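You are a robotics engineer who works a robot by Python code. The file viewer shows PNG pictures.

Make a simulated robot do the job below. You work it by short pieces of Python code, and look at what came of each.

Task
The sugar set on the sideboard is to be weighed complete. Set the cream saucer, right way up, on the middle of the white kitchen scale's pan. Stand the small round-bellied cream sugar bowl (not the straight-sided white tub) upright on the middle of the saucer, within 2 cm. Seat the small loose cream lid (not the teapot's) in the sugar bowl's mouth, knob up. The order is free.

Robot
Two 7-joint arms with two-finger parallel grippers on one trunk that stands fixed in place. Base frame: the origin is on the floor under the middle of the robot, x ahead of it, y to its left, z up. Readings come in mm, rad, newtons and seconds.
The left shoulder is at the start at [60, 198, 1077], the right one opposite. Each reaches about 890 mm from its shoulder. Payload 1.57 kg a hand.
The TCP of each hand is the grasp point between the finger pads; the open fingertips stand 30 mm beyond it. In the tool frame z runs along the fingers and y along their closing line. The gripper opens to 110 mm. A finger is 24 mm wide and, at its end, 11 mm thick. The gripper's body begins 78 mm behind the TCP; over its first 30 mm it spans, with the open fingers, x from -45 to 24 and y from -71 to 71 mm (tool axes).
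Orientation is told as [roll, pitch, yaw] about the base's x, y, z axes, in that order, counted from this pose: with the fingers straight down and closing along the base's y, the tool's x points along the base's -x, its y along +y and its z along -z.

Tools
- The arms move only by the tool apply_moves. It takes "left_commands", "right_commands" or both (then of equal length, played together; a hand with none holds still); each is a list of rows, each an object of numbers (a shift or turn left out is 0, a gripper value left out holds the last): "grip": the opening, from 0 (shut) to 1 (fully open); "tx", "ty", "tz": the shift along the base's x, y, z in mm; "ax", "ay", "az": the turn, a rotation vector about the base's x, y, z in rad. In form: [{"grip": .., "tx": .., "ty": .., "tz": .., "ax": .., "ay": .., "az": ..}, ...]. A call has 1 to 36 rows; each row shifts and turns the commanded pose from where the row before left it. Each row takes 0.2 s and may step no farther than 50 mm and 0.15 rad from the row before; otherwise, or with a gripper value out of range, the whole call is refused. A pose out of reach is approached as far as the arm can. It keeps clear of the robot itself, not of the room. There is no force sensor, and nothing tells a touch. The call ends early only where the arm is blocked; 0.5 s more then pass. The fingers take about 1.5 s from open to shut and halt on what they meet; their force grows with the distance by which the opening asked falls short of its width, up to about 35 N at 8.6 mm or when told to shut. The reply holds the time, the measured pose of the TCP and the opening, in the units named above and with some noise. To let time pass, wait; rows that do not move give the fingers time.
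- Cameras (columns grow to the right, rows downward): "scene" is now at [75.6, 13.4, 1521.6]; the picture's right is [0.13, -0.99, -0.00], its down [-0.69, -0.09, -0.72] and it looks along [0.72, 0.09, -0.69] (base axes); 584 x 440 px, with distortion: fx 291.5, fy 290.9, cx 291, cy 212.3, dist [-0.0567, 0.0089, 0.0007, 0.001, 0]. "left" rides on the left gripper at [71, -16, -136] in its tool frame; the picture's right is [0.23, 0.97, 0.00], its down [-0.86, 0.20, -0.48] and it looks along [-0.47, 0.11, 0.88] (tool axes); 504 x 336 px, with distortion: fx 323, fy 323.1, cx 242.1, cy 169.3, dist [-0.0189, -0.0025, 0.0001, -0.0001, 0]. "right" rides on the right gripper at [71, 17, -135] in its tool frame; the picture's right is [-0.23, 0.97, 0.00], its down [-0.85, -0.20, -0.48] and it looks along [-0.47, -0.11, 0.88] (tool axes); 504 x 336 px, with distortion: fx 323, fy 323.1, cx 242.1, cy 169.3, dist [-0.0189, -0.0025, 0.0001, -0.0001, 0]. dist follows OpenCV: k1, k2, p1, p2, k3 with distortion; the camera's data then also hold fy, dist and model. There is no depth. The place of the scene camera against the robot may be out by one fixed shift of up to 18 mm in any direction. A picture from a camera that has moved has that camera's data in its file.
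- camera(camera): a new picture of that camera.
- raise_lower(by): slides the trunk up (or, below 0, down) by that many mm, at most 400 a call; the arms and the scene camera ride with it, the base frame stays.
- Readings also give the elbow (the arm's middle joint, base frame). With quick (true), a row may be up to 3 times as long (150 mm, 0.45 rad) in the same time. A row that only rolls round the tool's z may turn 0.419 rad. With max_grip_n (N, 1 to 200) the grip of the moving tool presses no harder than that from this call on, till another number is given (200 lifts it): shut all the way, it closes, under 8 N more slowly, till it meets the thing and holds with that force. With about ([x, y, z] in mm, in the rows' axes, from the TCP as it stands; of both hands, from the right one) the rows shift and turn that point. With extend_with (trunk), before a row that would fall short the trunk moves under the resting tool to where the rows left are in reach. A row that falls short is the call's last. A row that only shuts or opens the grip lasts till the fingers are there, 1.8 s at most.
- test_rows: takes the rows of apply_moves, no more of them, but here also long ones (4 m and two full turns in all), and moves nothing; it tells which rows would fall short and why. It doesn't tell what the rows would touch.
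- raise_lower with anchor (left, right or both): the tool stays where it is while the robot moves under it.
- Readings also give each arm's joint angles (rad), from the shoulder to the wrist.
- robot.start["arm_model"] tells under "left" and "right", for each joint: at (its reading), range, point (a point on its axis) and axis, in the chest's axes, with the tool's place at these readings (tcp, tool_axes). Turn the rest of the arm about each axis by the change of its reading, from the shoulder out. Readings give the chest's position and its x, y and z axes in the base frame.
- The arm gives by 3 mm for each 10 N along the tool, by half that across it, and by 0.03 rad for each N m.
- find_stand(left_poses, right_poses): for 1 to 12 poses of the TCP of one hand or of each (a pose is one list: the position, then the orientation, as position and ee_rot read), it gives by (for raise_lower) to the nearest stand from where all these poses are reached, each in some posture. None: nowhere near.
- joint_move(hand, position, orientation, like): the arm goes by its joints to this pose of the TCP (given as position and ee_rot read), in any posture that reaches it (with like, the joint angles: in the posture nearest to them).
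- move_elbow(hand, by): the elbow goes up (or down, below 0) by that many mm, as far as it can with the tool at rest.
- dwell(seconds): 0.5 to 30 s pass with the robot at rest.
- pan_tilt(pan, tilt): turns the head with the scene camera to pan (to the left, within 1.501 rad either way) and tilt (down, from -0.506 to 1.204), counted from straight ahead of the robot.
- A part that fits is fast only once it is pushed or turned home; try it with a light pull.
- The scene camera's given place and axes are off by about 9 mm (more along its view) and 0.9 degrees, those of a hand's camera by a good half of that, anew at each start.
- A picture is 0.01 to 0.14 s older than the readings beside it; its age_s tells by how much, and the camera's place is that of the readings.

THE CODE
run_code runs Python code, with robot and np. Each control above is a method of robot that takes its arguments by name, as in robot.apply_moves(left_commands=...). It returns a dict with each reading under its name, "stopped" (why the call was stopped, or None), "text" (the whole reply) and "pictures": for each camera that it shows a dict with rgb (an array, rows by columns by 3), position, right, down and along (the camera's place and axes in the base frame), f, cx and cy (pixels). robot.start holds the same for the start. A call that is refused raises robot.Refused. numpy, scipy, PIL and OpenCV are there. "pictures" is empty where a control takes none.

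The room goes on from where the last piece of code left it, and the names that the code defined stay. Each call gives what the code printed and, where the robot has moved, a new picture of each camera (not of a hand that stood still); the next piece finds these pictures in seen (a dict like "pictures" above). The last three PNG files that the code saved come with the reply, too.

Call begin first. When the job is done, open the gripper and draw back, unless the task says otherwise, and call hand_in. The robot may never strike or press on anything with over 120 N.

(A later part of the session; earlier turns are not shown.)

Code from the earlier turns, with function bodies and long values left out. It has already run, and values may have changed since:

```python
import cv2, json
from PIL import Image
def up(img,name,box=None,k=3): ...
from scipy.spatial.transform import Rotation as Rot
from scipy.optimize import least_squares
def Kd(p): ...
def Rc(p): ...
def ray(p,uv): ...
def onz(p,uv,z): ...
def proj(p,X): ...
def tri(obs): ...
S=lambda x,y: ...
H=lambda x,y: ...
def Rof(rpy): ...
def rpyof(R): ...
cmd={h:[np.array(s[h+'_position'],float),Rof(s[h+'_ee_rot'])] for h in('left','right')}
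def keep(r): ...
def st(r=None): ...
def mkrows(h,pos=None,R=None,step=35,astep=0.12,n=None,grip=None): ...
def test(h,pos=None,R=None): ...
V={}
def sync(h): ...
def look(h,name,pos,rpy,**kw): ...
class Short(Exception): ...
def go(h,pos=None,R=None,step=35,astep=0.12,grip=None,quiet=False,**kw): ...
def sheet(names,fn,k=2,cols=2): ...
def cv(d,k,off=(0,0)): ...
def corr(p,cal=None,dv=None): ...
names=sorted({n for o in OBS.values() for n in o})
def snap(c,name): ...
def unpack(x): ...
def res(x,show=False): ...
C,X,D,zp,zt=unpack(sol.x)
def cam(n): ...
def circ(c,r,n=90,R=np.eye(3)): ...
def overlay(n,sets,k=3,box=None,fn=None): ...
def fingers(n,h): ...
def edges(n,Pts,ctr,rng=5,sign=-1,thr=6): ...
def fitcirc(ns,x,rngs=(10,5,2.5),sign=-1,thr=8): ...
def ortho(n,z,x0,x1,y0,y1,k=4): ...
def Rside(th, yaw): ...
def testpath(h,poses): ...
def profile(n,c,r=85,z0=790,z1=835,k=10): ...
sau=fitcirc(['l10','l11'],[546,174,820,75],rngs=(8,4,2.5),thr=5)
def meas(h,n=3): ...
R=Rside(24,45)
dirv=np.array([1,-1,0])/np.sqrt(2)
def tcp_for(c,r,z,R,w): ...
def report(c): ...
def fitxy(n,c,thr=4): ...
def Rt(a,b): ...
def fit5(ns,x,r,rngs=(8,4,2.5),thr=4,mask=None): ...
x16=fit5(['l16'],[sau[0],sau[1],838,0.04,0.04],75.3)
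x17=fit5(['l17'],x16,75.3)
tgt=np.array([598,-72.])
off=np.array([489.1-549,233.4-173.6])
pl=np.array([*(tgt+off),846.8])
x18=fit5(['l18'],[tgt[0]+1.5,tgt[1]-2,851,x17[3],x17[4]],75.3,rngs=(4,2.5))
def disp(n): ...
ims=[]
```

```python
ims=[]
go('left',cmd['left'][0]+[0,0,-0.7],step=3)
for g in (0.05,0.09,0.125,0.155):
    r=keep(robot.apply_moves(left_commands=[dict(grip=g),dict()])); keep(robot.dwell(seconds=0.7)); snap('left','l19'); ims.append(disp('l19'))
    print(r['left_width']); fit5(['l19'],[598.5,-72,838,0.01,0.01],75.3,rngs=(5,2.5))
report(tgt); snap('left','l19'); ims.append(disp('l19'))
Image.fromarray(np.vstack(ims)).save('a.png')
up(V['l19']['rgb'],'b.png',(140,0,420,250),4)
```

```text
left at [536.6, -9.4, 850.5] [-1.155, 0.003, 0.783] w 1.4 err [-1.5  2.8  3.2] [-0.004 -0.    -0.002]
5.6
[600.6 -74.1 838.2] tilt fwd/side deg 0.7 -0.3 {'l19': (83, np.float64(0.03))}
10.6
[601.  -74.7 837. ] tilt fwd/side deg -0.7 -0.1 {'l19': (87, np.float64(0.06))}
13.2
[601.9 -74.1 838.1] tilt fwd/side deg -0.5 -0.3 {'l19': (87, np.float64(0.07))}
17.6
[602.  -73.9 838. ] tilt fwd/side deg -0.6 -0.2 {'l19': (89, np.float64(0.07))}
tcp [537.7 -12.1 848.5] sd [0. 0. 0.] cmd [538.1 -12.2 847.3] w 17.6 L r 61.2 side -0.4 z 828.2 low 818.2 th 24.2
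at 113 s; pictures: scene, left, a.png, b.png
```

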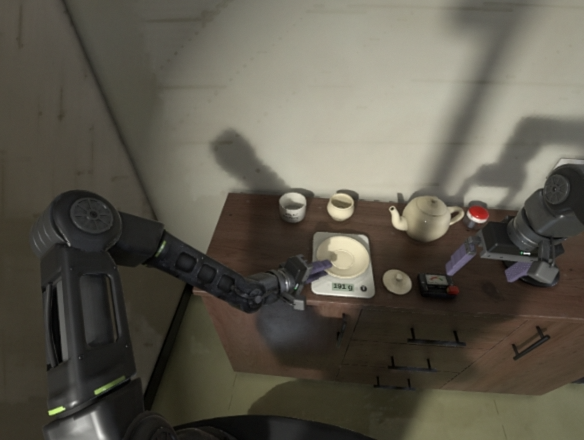

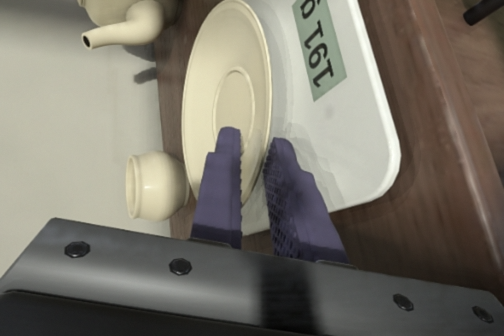

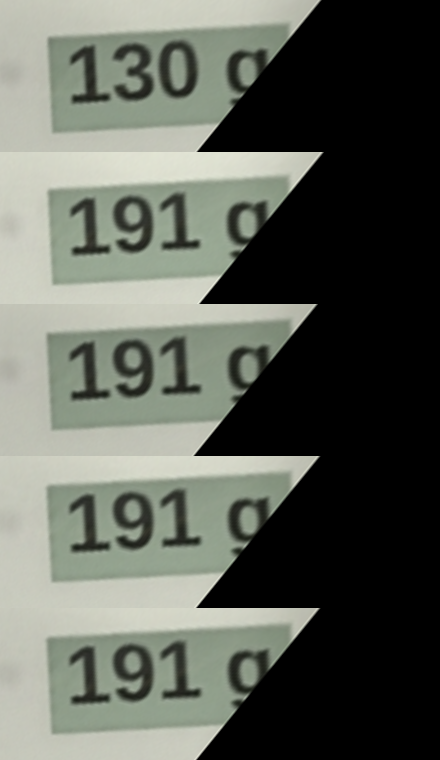

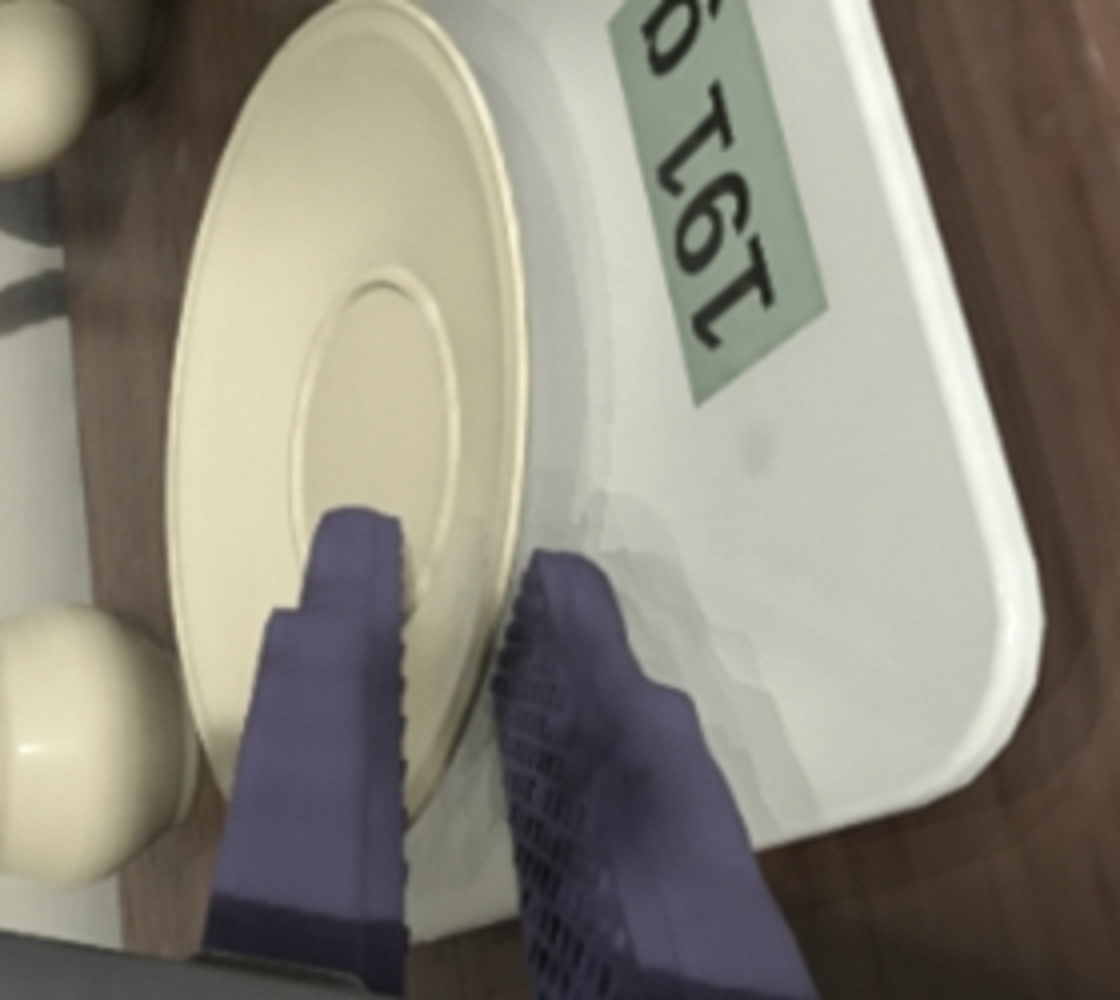

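```python
go('left',cmd['left'][0]-32*dirv+[0,0,8],step=5)
go('left',cmd['left'][0]-20*dirv+[0,0,60],step=15); keep(robot.dwell(seconds=0.5)); snap('left','l20')
mo=np.array([798.5,-60.6,867.6,38])
ims=[profile(n,mo,r=60,z0=790,z1=885,k=7) for n in('l12','l13','l19','l20')]
Image.fromarray(np.vstack([np.hstack(ims[:2]),np.hstack(ims[2:])])).save('a.png')
go('left',[480,130,990],Rof([-0.3,-0.2,0.3]))
go('left',[470,300,1020],Rof([0,-0.2,0])); snap('scene','s9')
st()
```

```text
left at [515.0, 10.3, 856.4] [-1.149, 0.004, 0.785] w 17.6 err [-0.5 -0.1  1.1] [-0.001  0.005 -0.   ]
left at [499.6, 25.4, 917.1] [-1.149, 0.004, 0.785] w 17.6 err [-1.7  0.8  1.8] [-0.001  0.005 -0.   ]
left at [478.5, 130.9, 990.9] [-0.3, -0.202, 0.3] w 17.6 err [-1.5  0.9  0.9] [ 0.001 -0.002  0.   ]
left at [468.2, 300.8, 1023.1] [-0.003, -0.2, -0.004] w 17.6 err [-1.8  0.8  3.1] [-0.003  0.    -0.005]
left [468.2, 300.8, 1023.1] [-0.003, -0.2, -0.004] 17.6 elbow [103.8, 424.2, 1282.4] q [1.499, 0.508, 1.709, 1.969, 2.201, -1.251, -2.669]
right [449.0, -329.8, 1041.5] [-0.003, -0.206, -0.005] 110.4 elbow [71.4, -323.3, 1359.9] q [-0.621, -0.098, -0.731, 1.97, -0.45, 1.03, 0.045]
t 119.7 chest [1.7, -0.1, 1077.3] stopped None
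at 120 s; pictures: scene, left, a.png
```

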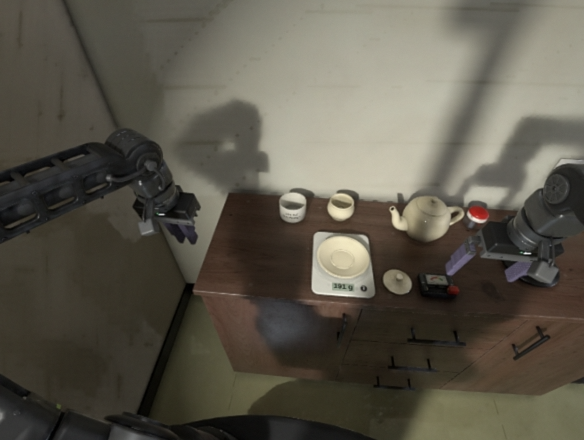

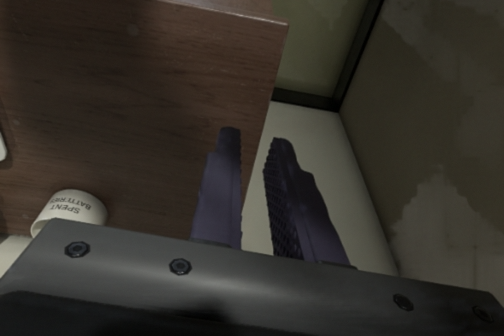

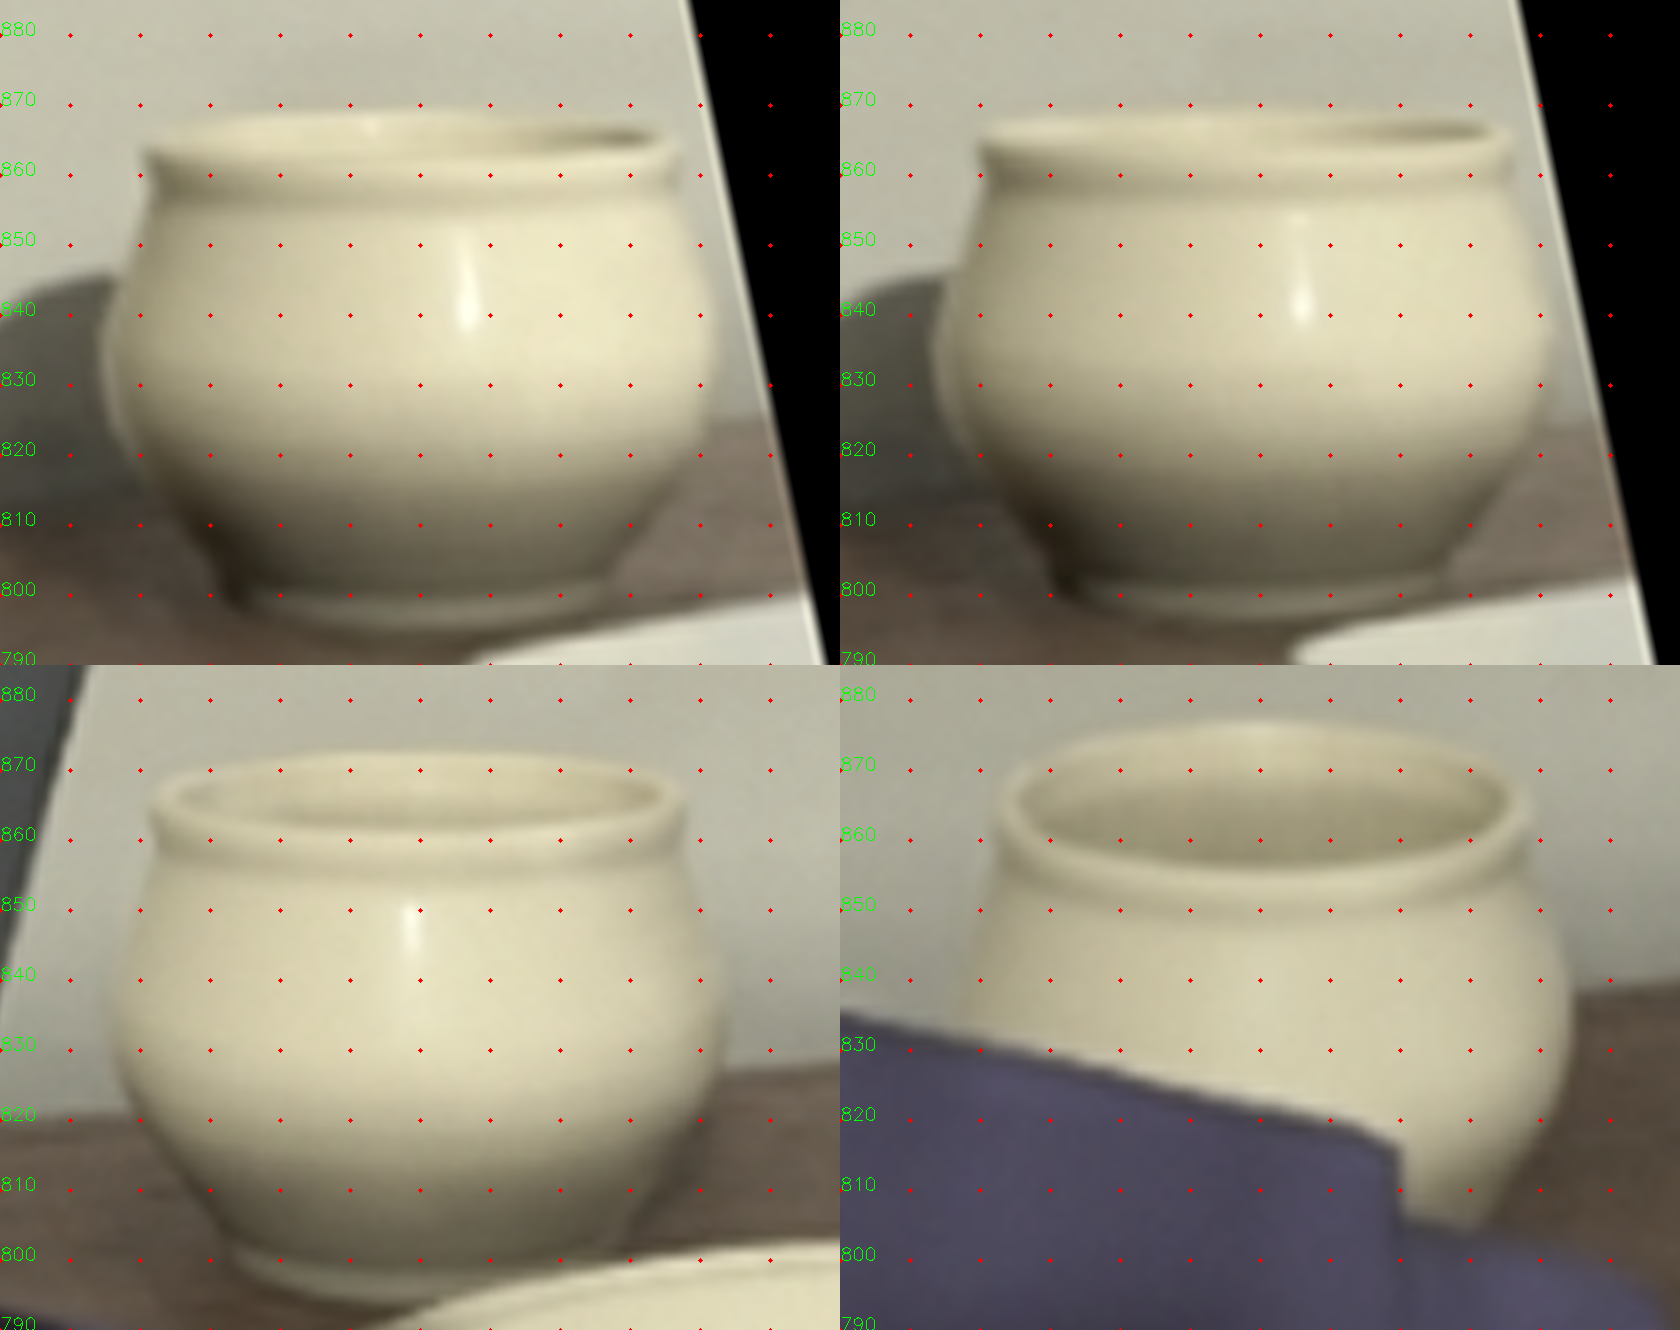

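```python
Rb=Rof([0,-0.55,0])
def btcp(c,zb,back=19): return np.array([c[0],c[1],zb])-back*Rb[:,2]
gb=btcp([799,-60],834)
testpath('right',[(np.array([540,-80,980]),Rof([0,0,0])),(gb-90*Rb[:,2],Rb),(gb,Rb),(gb+[0,0,70],Rb),(btcp([601,-73],905),Rb),(btcp([601,-73],856),Rb)])
look('right','r11',[560,-75,970],[0,0,0])
s2c=fitcirc(['r11'],[601,-73,838,75.3],rngs=(4,),thr=2) if False else None
go('right',gb-95*Rb[:,2],Rb,step=25); keep(robot.dwell(seconds=0.5)); snap('right','r12')
overlay('r11',[circ([601,-73,838],75.3),circ([601,-73,822.5],32)],fn='a.png')
overlay('r12',[circ([799,-60,865],38),circ([799,-60,834],44),circ([799,-60,800],28),fingers('r12','right')],fn='b.png');
st()
```

```text
every row is in reach
right at [558.7, -74.9, 969.2] [0.001, -0.001, -0.003] w 110.4 err [-1.3  0.1 -0.8] [ 0.001 -0.001 -0.003]
right at [739.9, -60.0, 930.9] [-0.004, -0.55, -0.002] w 110.4 err [ 0.5  0.  -0.3] [-0.003  0.    -0.004]
left [469.3, 301.7, 1021.7] [-0.001, -0.2, -0.003] 17.6 elbow [104.4, 424.8, 1282.8] q [1.503, 0.504, 1.712, 1.972, 2.201, -1.251, -2.665]
right [739.7, -60.1, 931.0] [-0.004, -0.552, -0.002] 110.4 elbow [300.7, -118.5, 1256.7] q [-0.579, 0.993, -0.543, 1.206, -0.068, 0.569, 0.318]
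t 125.7 chest [2.8, 0.9, 1077.7] stopped None
at 126 s; pictures: scene, right, a.png, b.png
```

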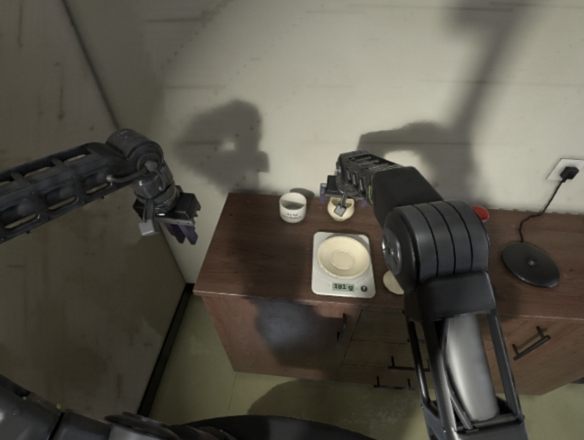

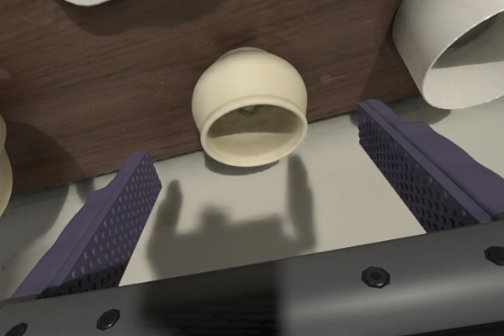

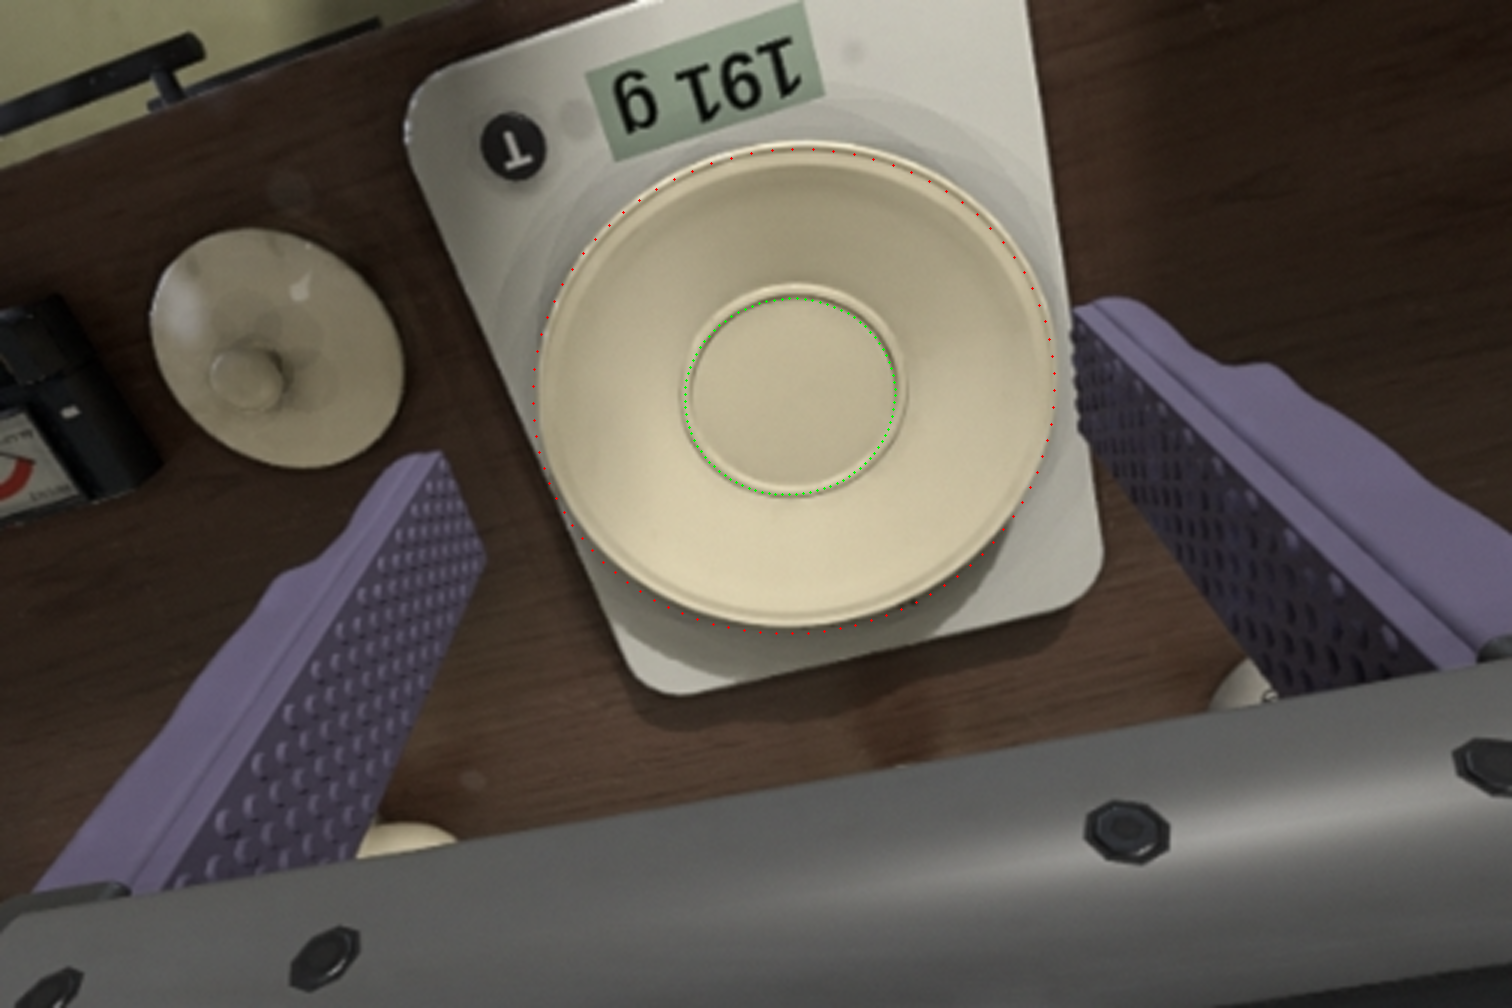

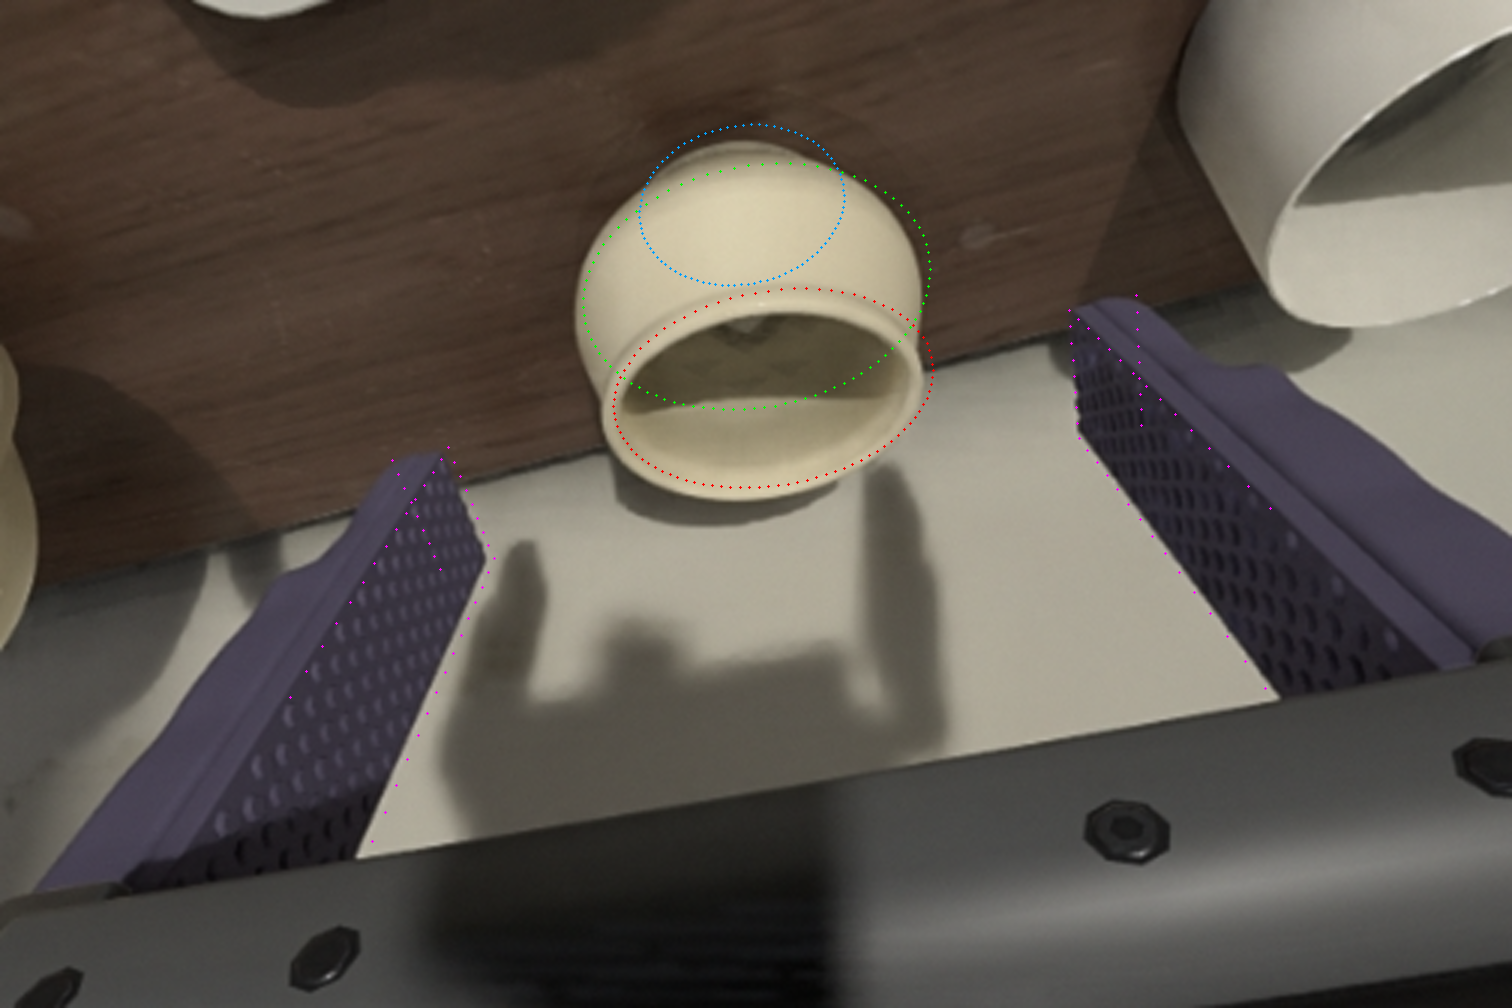

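```python
print(onz(cam('r12'),(763/3-.33,397/3-.33),865.5))
go('right',gb-55*Rb[:,2]+[2,-2,0],Rb,step=15); keep(robot.dwell(seconds=0.5)); snap('right','r13')
for n in ('r12','r13'): up(V[n]['rgb'],n+'.png',(150,20,370,220),6)
```

```text
[795.6630712 -62.0806691 865.5      ]
right at [760.7, -61.5, 897.8] [-0.004, -0.55, -0.002] w 110.4 err [-1.6  0.5  0.7] [-0.003  0.    -0.004]
at 127 s; pictures: scene, right, r12.png, r13.png
```

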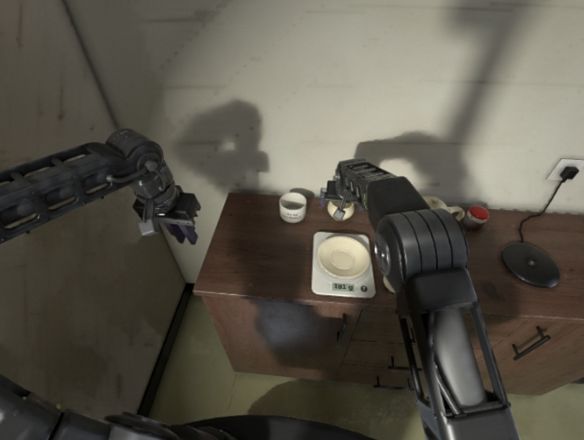

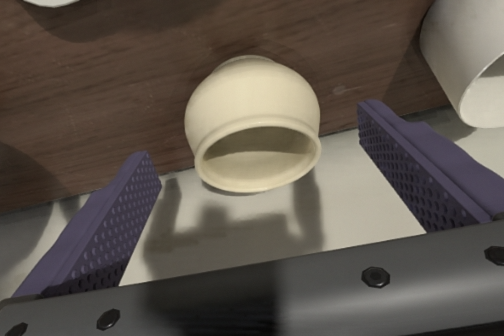

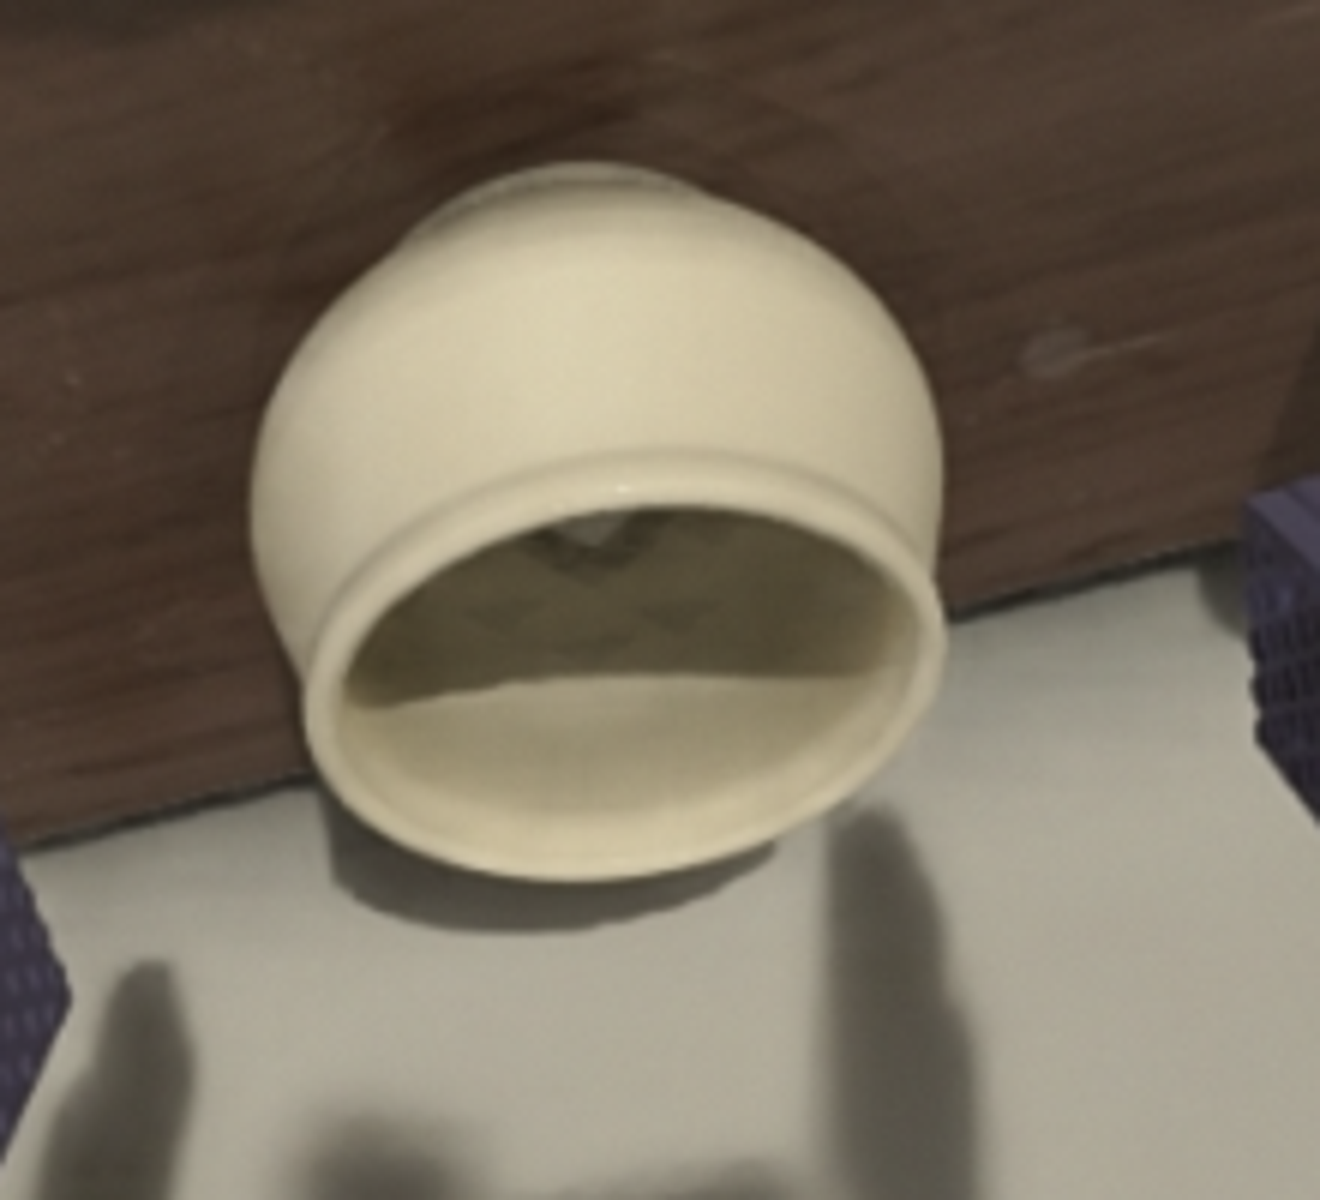

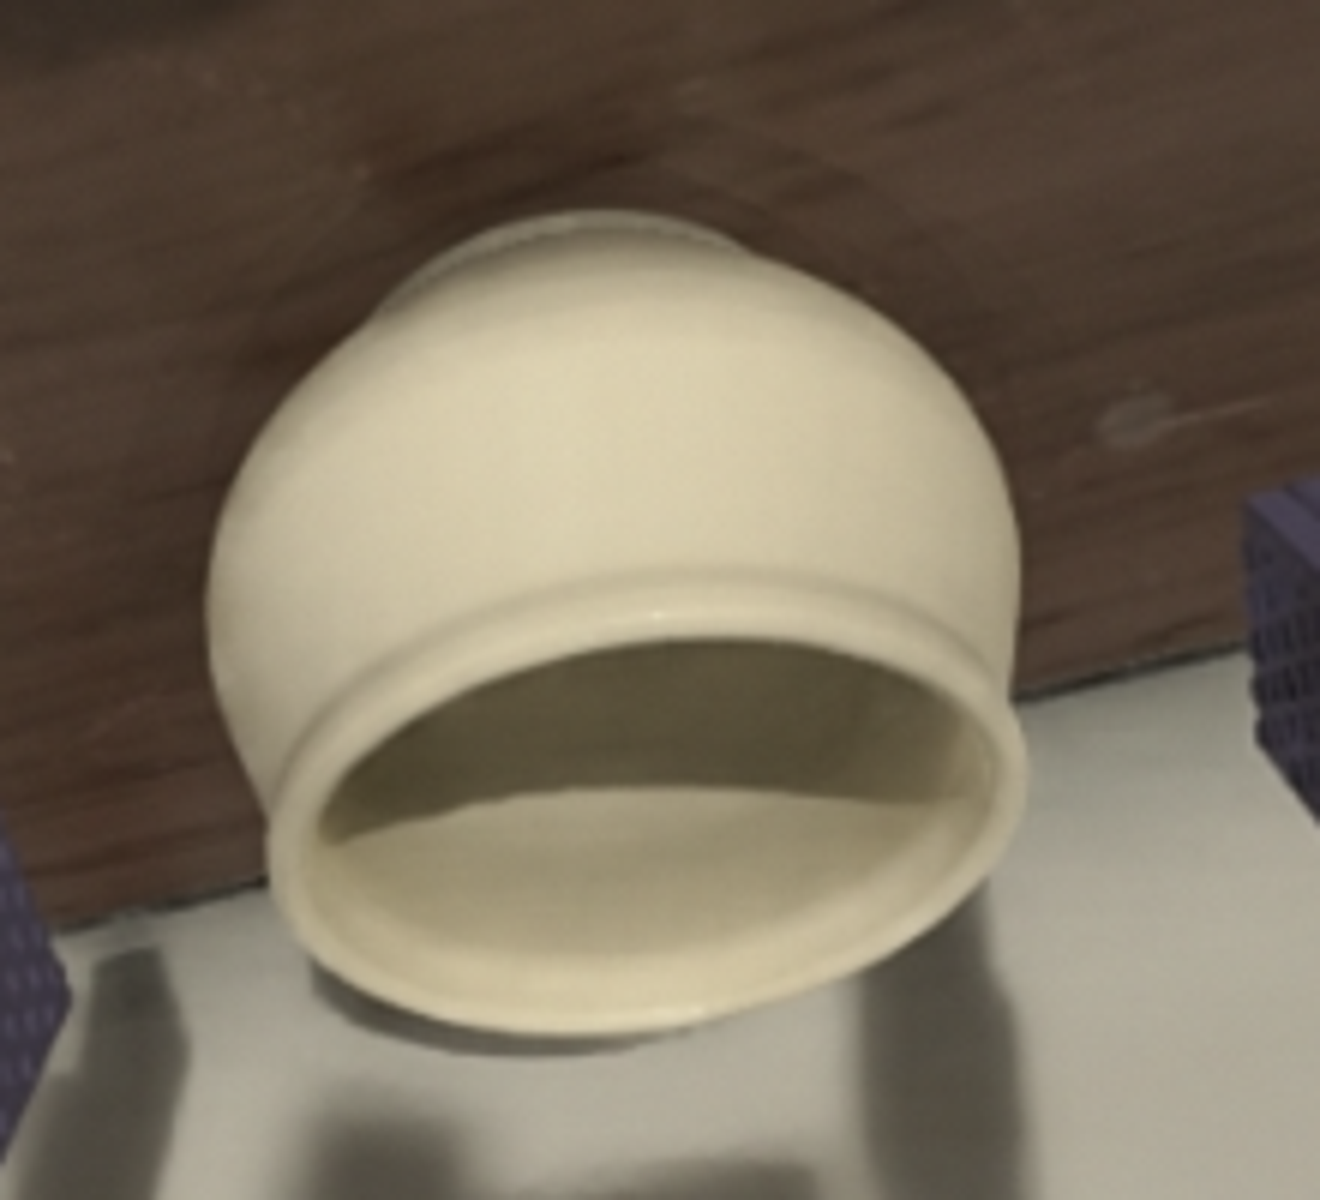

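```python
prof=np.array([(26.5,0),(27,3),(28,5),(33,10),(37.5,15),(41,21),(43.3,28),(44,34),(43.3,40),(41.3,47),(39,54),(37.3,59),(38,62),(38,64.5),(36.5,66)])
zz=np.linspace(0,66,133); rr=np.interp(zz,prof[:,1],prof[:,0])
def sil(q,uv,x):
    v=ray(q,uv); o=q['position']; t=(x[2]+zz[None]-o[2])/v[:,2:3]
    px=o[0]+t*v[:,0:1]-x[0]; py=o[1]+t*v[:,1:2]-x[1]
    return (np.hypot(px,py)-rr[None]).min(1)
def c6(L): return (np.array(L)+.5)/6-.5+[150,20]
SIL={'r13':c6([(600,208),(480,232),(700,226),(300,392),(240,482),(207,605),(222,710),(860,309),(960,405),(1010,505),(1020,580),(1027,770),(268,860),(330,958),(450,1018),(600,1036),(760,1008),(1000,860)]),
'r12':c6([(590,161),(490,182),(680,180),(330,327),(270,410),(251,515),(265,590),(800,238),(900,330),(942,460),(946,640),(305,710),(350,800),(450,860),(590,883),(740,855),(900,742)])}
for n in SIL:
    f=least_squares(lambda x:sil(cam(n),SIL[n],x),[799,-60,800.]); print(n,f.x.round(1),np.abs(f.fun).max().round(1))
    f=least_squares(lambda x:sil(cam(n),SIL[n],[*x,800]),[799,-60]); print(n,f.x.round(1),np.abs(f.fun).max().round(1))
print(proj(cam('r13'),X[names.index('t5')]),c6([(1135,420)]),proj(cam('r12'),X[names.index('t5')]),c6([(1055,353)]))
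```

```text
r13 [802.1 -63.  801.3] 1.4
r13 [803.8 -63.1] 1.7
r12 [801.2 -62.9 801.9] 1.9
r12 [803.4 -63.1] 1.9
[[341.38847274  90.0731653 ]] [[338.75        89.58333333]] [[327.58471355  79.27498628]] [[325.41666667  78.41666667]]
at 127 s; pictures: none, as the robot has not moved
```

```python
gb=btcp([803.3,-63],834.3,back=19)
go('right',gb-25*Rb[:,2],step=10); go('right',gb,step=7); p,Rm,w,_=meas('right',1); print('pad point',p+19*Rm[:,2]); snap('right','r14'); snap('scene','s10')
overlay('r14',[circ([802.5,-62.7,866],38),circ([802.5,-62.7,835],44),fingers('r14','right')],fn='a.png');
st()
```

```text
right at [777.7, -63.3, 870.6] [-0.004, -0.55, -0.002] w 110.4 err [-2.6 -0.3 -1.2] [-0.003  0.    -0.004]
right at [790.5, -63.2, 850.3] [-0.004, -0.55, -0.002] w 110.4 err [-2.9 -0.2 -0.2] [-0.003  0.    -0.004]
pad point [800.66318176 -63.39592634 834.622058  ]
left [469.4, 301.7, 1021.7] [-0.001, -0.2, -0.003] 17.6 elbow [104.4, 424.8, 1282.8] q [1.504, 0.504, 1.714, 1.972, 2.201, -1.251, -2.665]
right [790.7, -63.3, 850.8] [-0.004, -0.552, -0.002] 110.4 elbow [347.8, -122.7, 1162.4] q [-0.394, 1.286, -0.48, 0.833, -0.038, 0.606, 0.288]
t 130.2 chest [3.0, 0.9, 1077.7] stopped None
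at 130 s; pictures: scene, right, a.png
```

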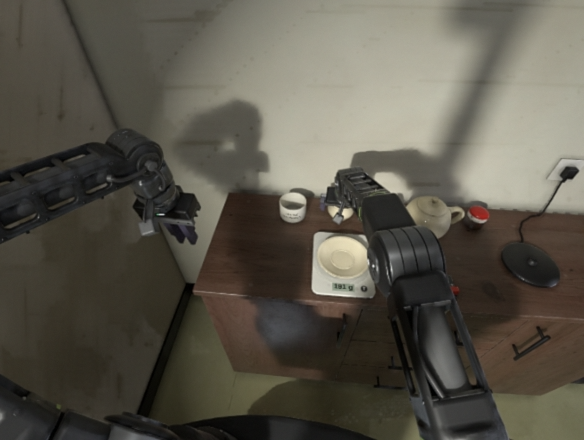

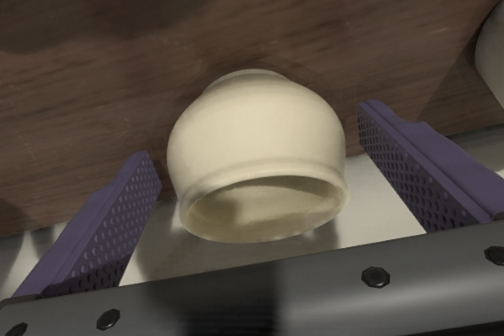

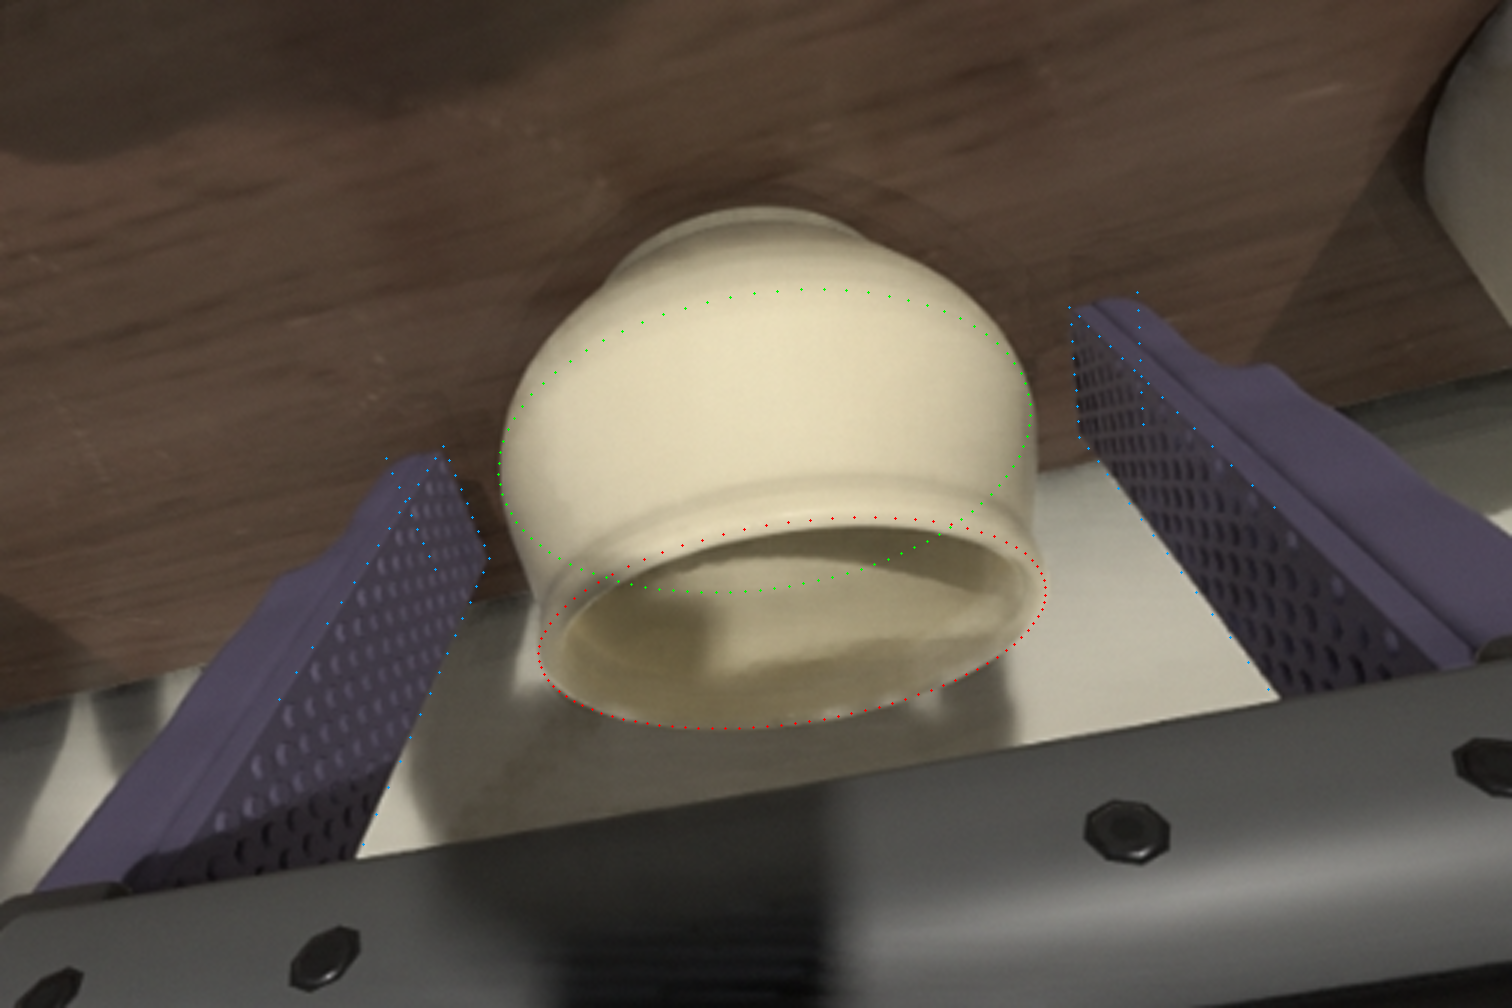

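```python
go('right',cmd['right'][0]+[2,0,-0.5],step=3)
r=keep(robot.apply_moves(right_commands=[dict(grip=0.87),dict()]))
r=keep(robot.apply_moves(right_commands=[dict(grip=0.79),dict()],max_grip_n=25)); print(r['right_width'])
r=keep(robot.apply_moves(right_commands=[dict(grip=0.6),dict(),dict()],max_grip_n=25)); print(r['right_width'])
pg,Rg,w,_=meas('right',1); print(pg,w); snap('right','r15'); gbc=cmd['right'][0].copy()
go('right',gbc+[0,0,15],step=4); keep(robot.dwell(seconds=1)); snap('right','r16')
Image.fromarray(np.hstack([cv2.resize(V[n]['rgb'][40:280,110:410],None,fx=3,fy=3,interpolation=cv2.INTER_CUBIC) for n in('r15','r16')])).save('a.png')
```

```text
right at [794.9, -62.3, 850.7] [-0.004, -0.55, -0.002] w 110.4 err [-0.5  0.7  0.7] [-0.003  0.    -0.004]
88.1
87.8
[794.6 -62.2 850.8] 87.8
right at [794.9, -63.8, 864.8] [-0.001, -0.554, -0.003] w 87.8 err [-0.5 -0.8 -0.2] [-0.001 -0.004 -0.004]
at 136 s; pictures: scene, right, a.png
```

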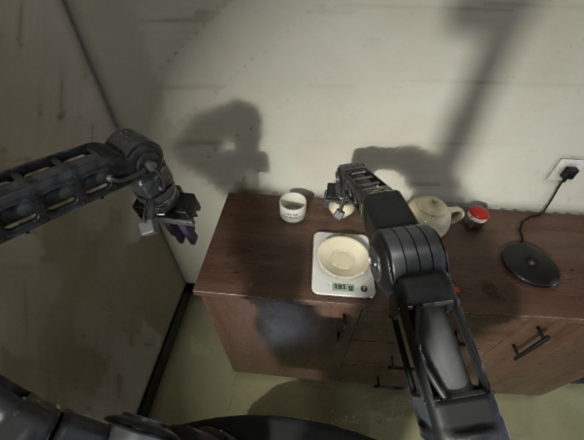

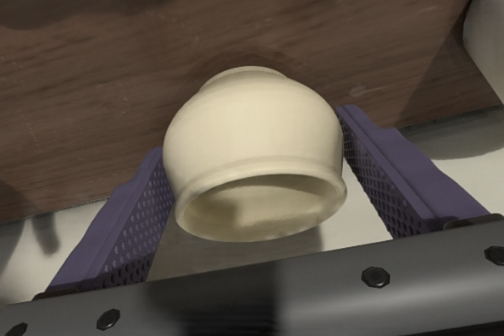

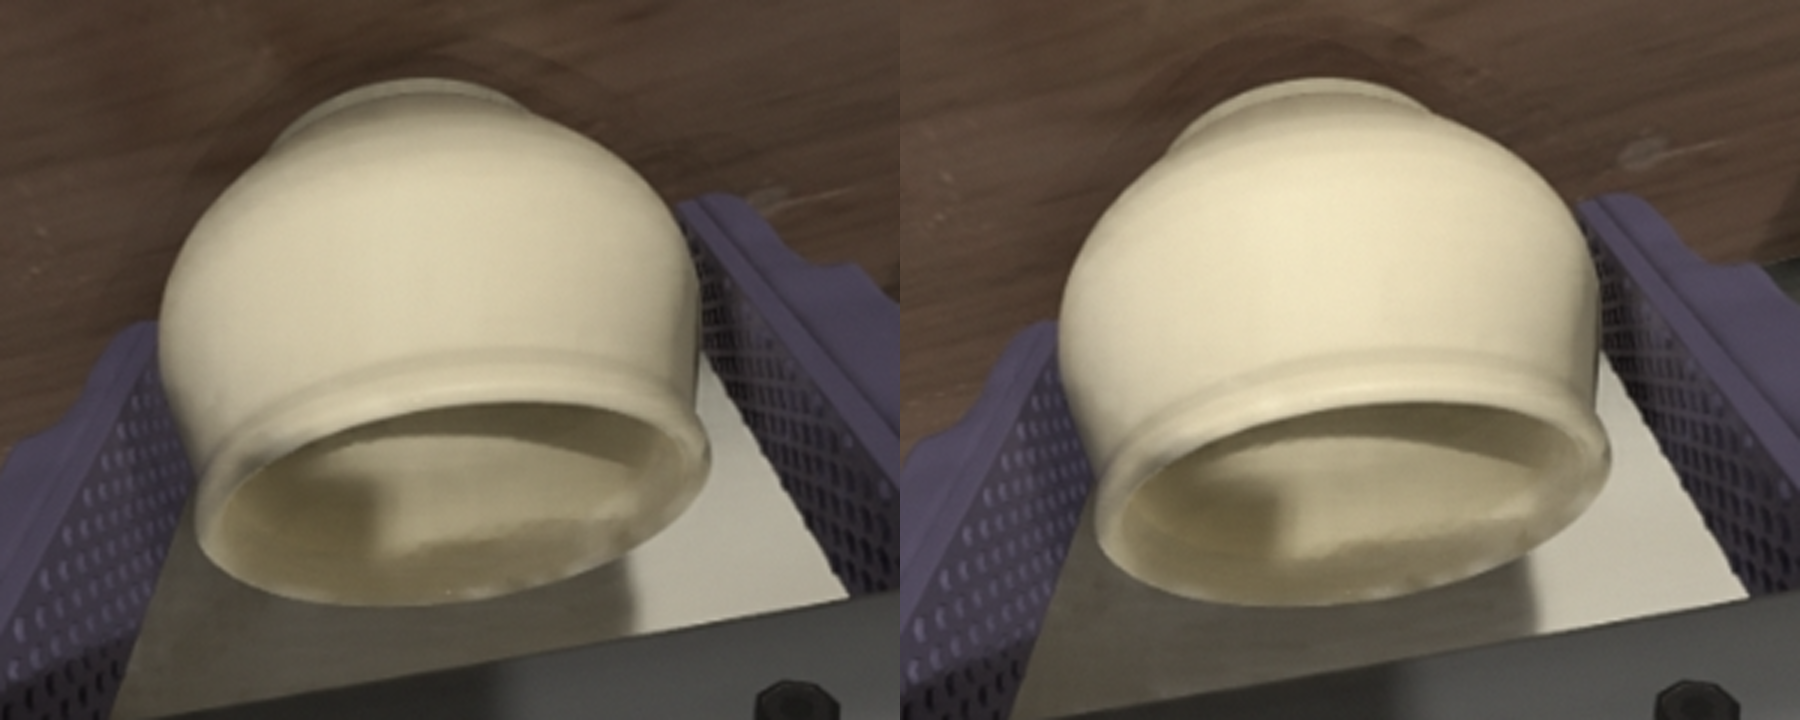

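```python
go('right',[795,-63,920],step=12)
go('right',[592,-72.5,920],step=20)
go('right',[592,-72.5,888],step=8); p,Rm,w,_=meas('right',1); snap('right','r17'); snap('scene','s11')
bc=p+[8,0,-50.3]
overlay('r17',[circ([599.5,-72.5,838],75.3),circ([599.5,-72.5,822.5],32),circ(bc,27),circ(bc+[0,0,65],38)],fn='a.png')
up(V['s11']['rgb'],'b.png',(260,170,460,330),6)
st()
```

```text
right at [792.7, -62.6, 920.5] [-0.004, -0.552, -0.002] w 87.8 err [-2.3  0.4  0.5] [-0.003 -0.002 -0.004]
right at [590.9, -73.4, 919.6] [-0.004, -0.556, -0.001] w 87.8 err [-1.1 -0.9 -0.4] [-0.003 -0.006 -0.003]
right at [589.0, -72.0, 888.0] [-0.004, -0.556, -0.001] w 87.8 err [-3.   0.5  0. ] [-0.003 -0.006 -0.003]
left [469.3, 301.7, 1021.7] [-0.001, -0.2, -0.003] 17.6 elbow [107.3, 423.9, 1288.5] q [1.504, 0.492, 1.705, 1.972, 2.211, -1.241, -2.672]
right [589.0, -72.0, 888.2] [-0.004, -0.556, -0.001] 87.8 elbow [219.3, -107.1, 1329.2] q [-0.932, 0.764, -0.759, 1.96, -0.103, 0.159, 0.44]
t 142.1 chest [2.8, 1.5, 1076.8] stopped None
at 142 s; pictures: scene, right, a.png, b.png
```

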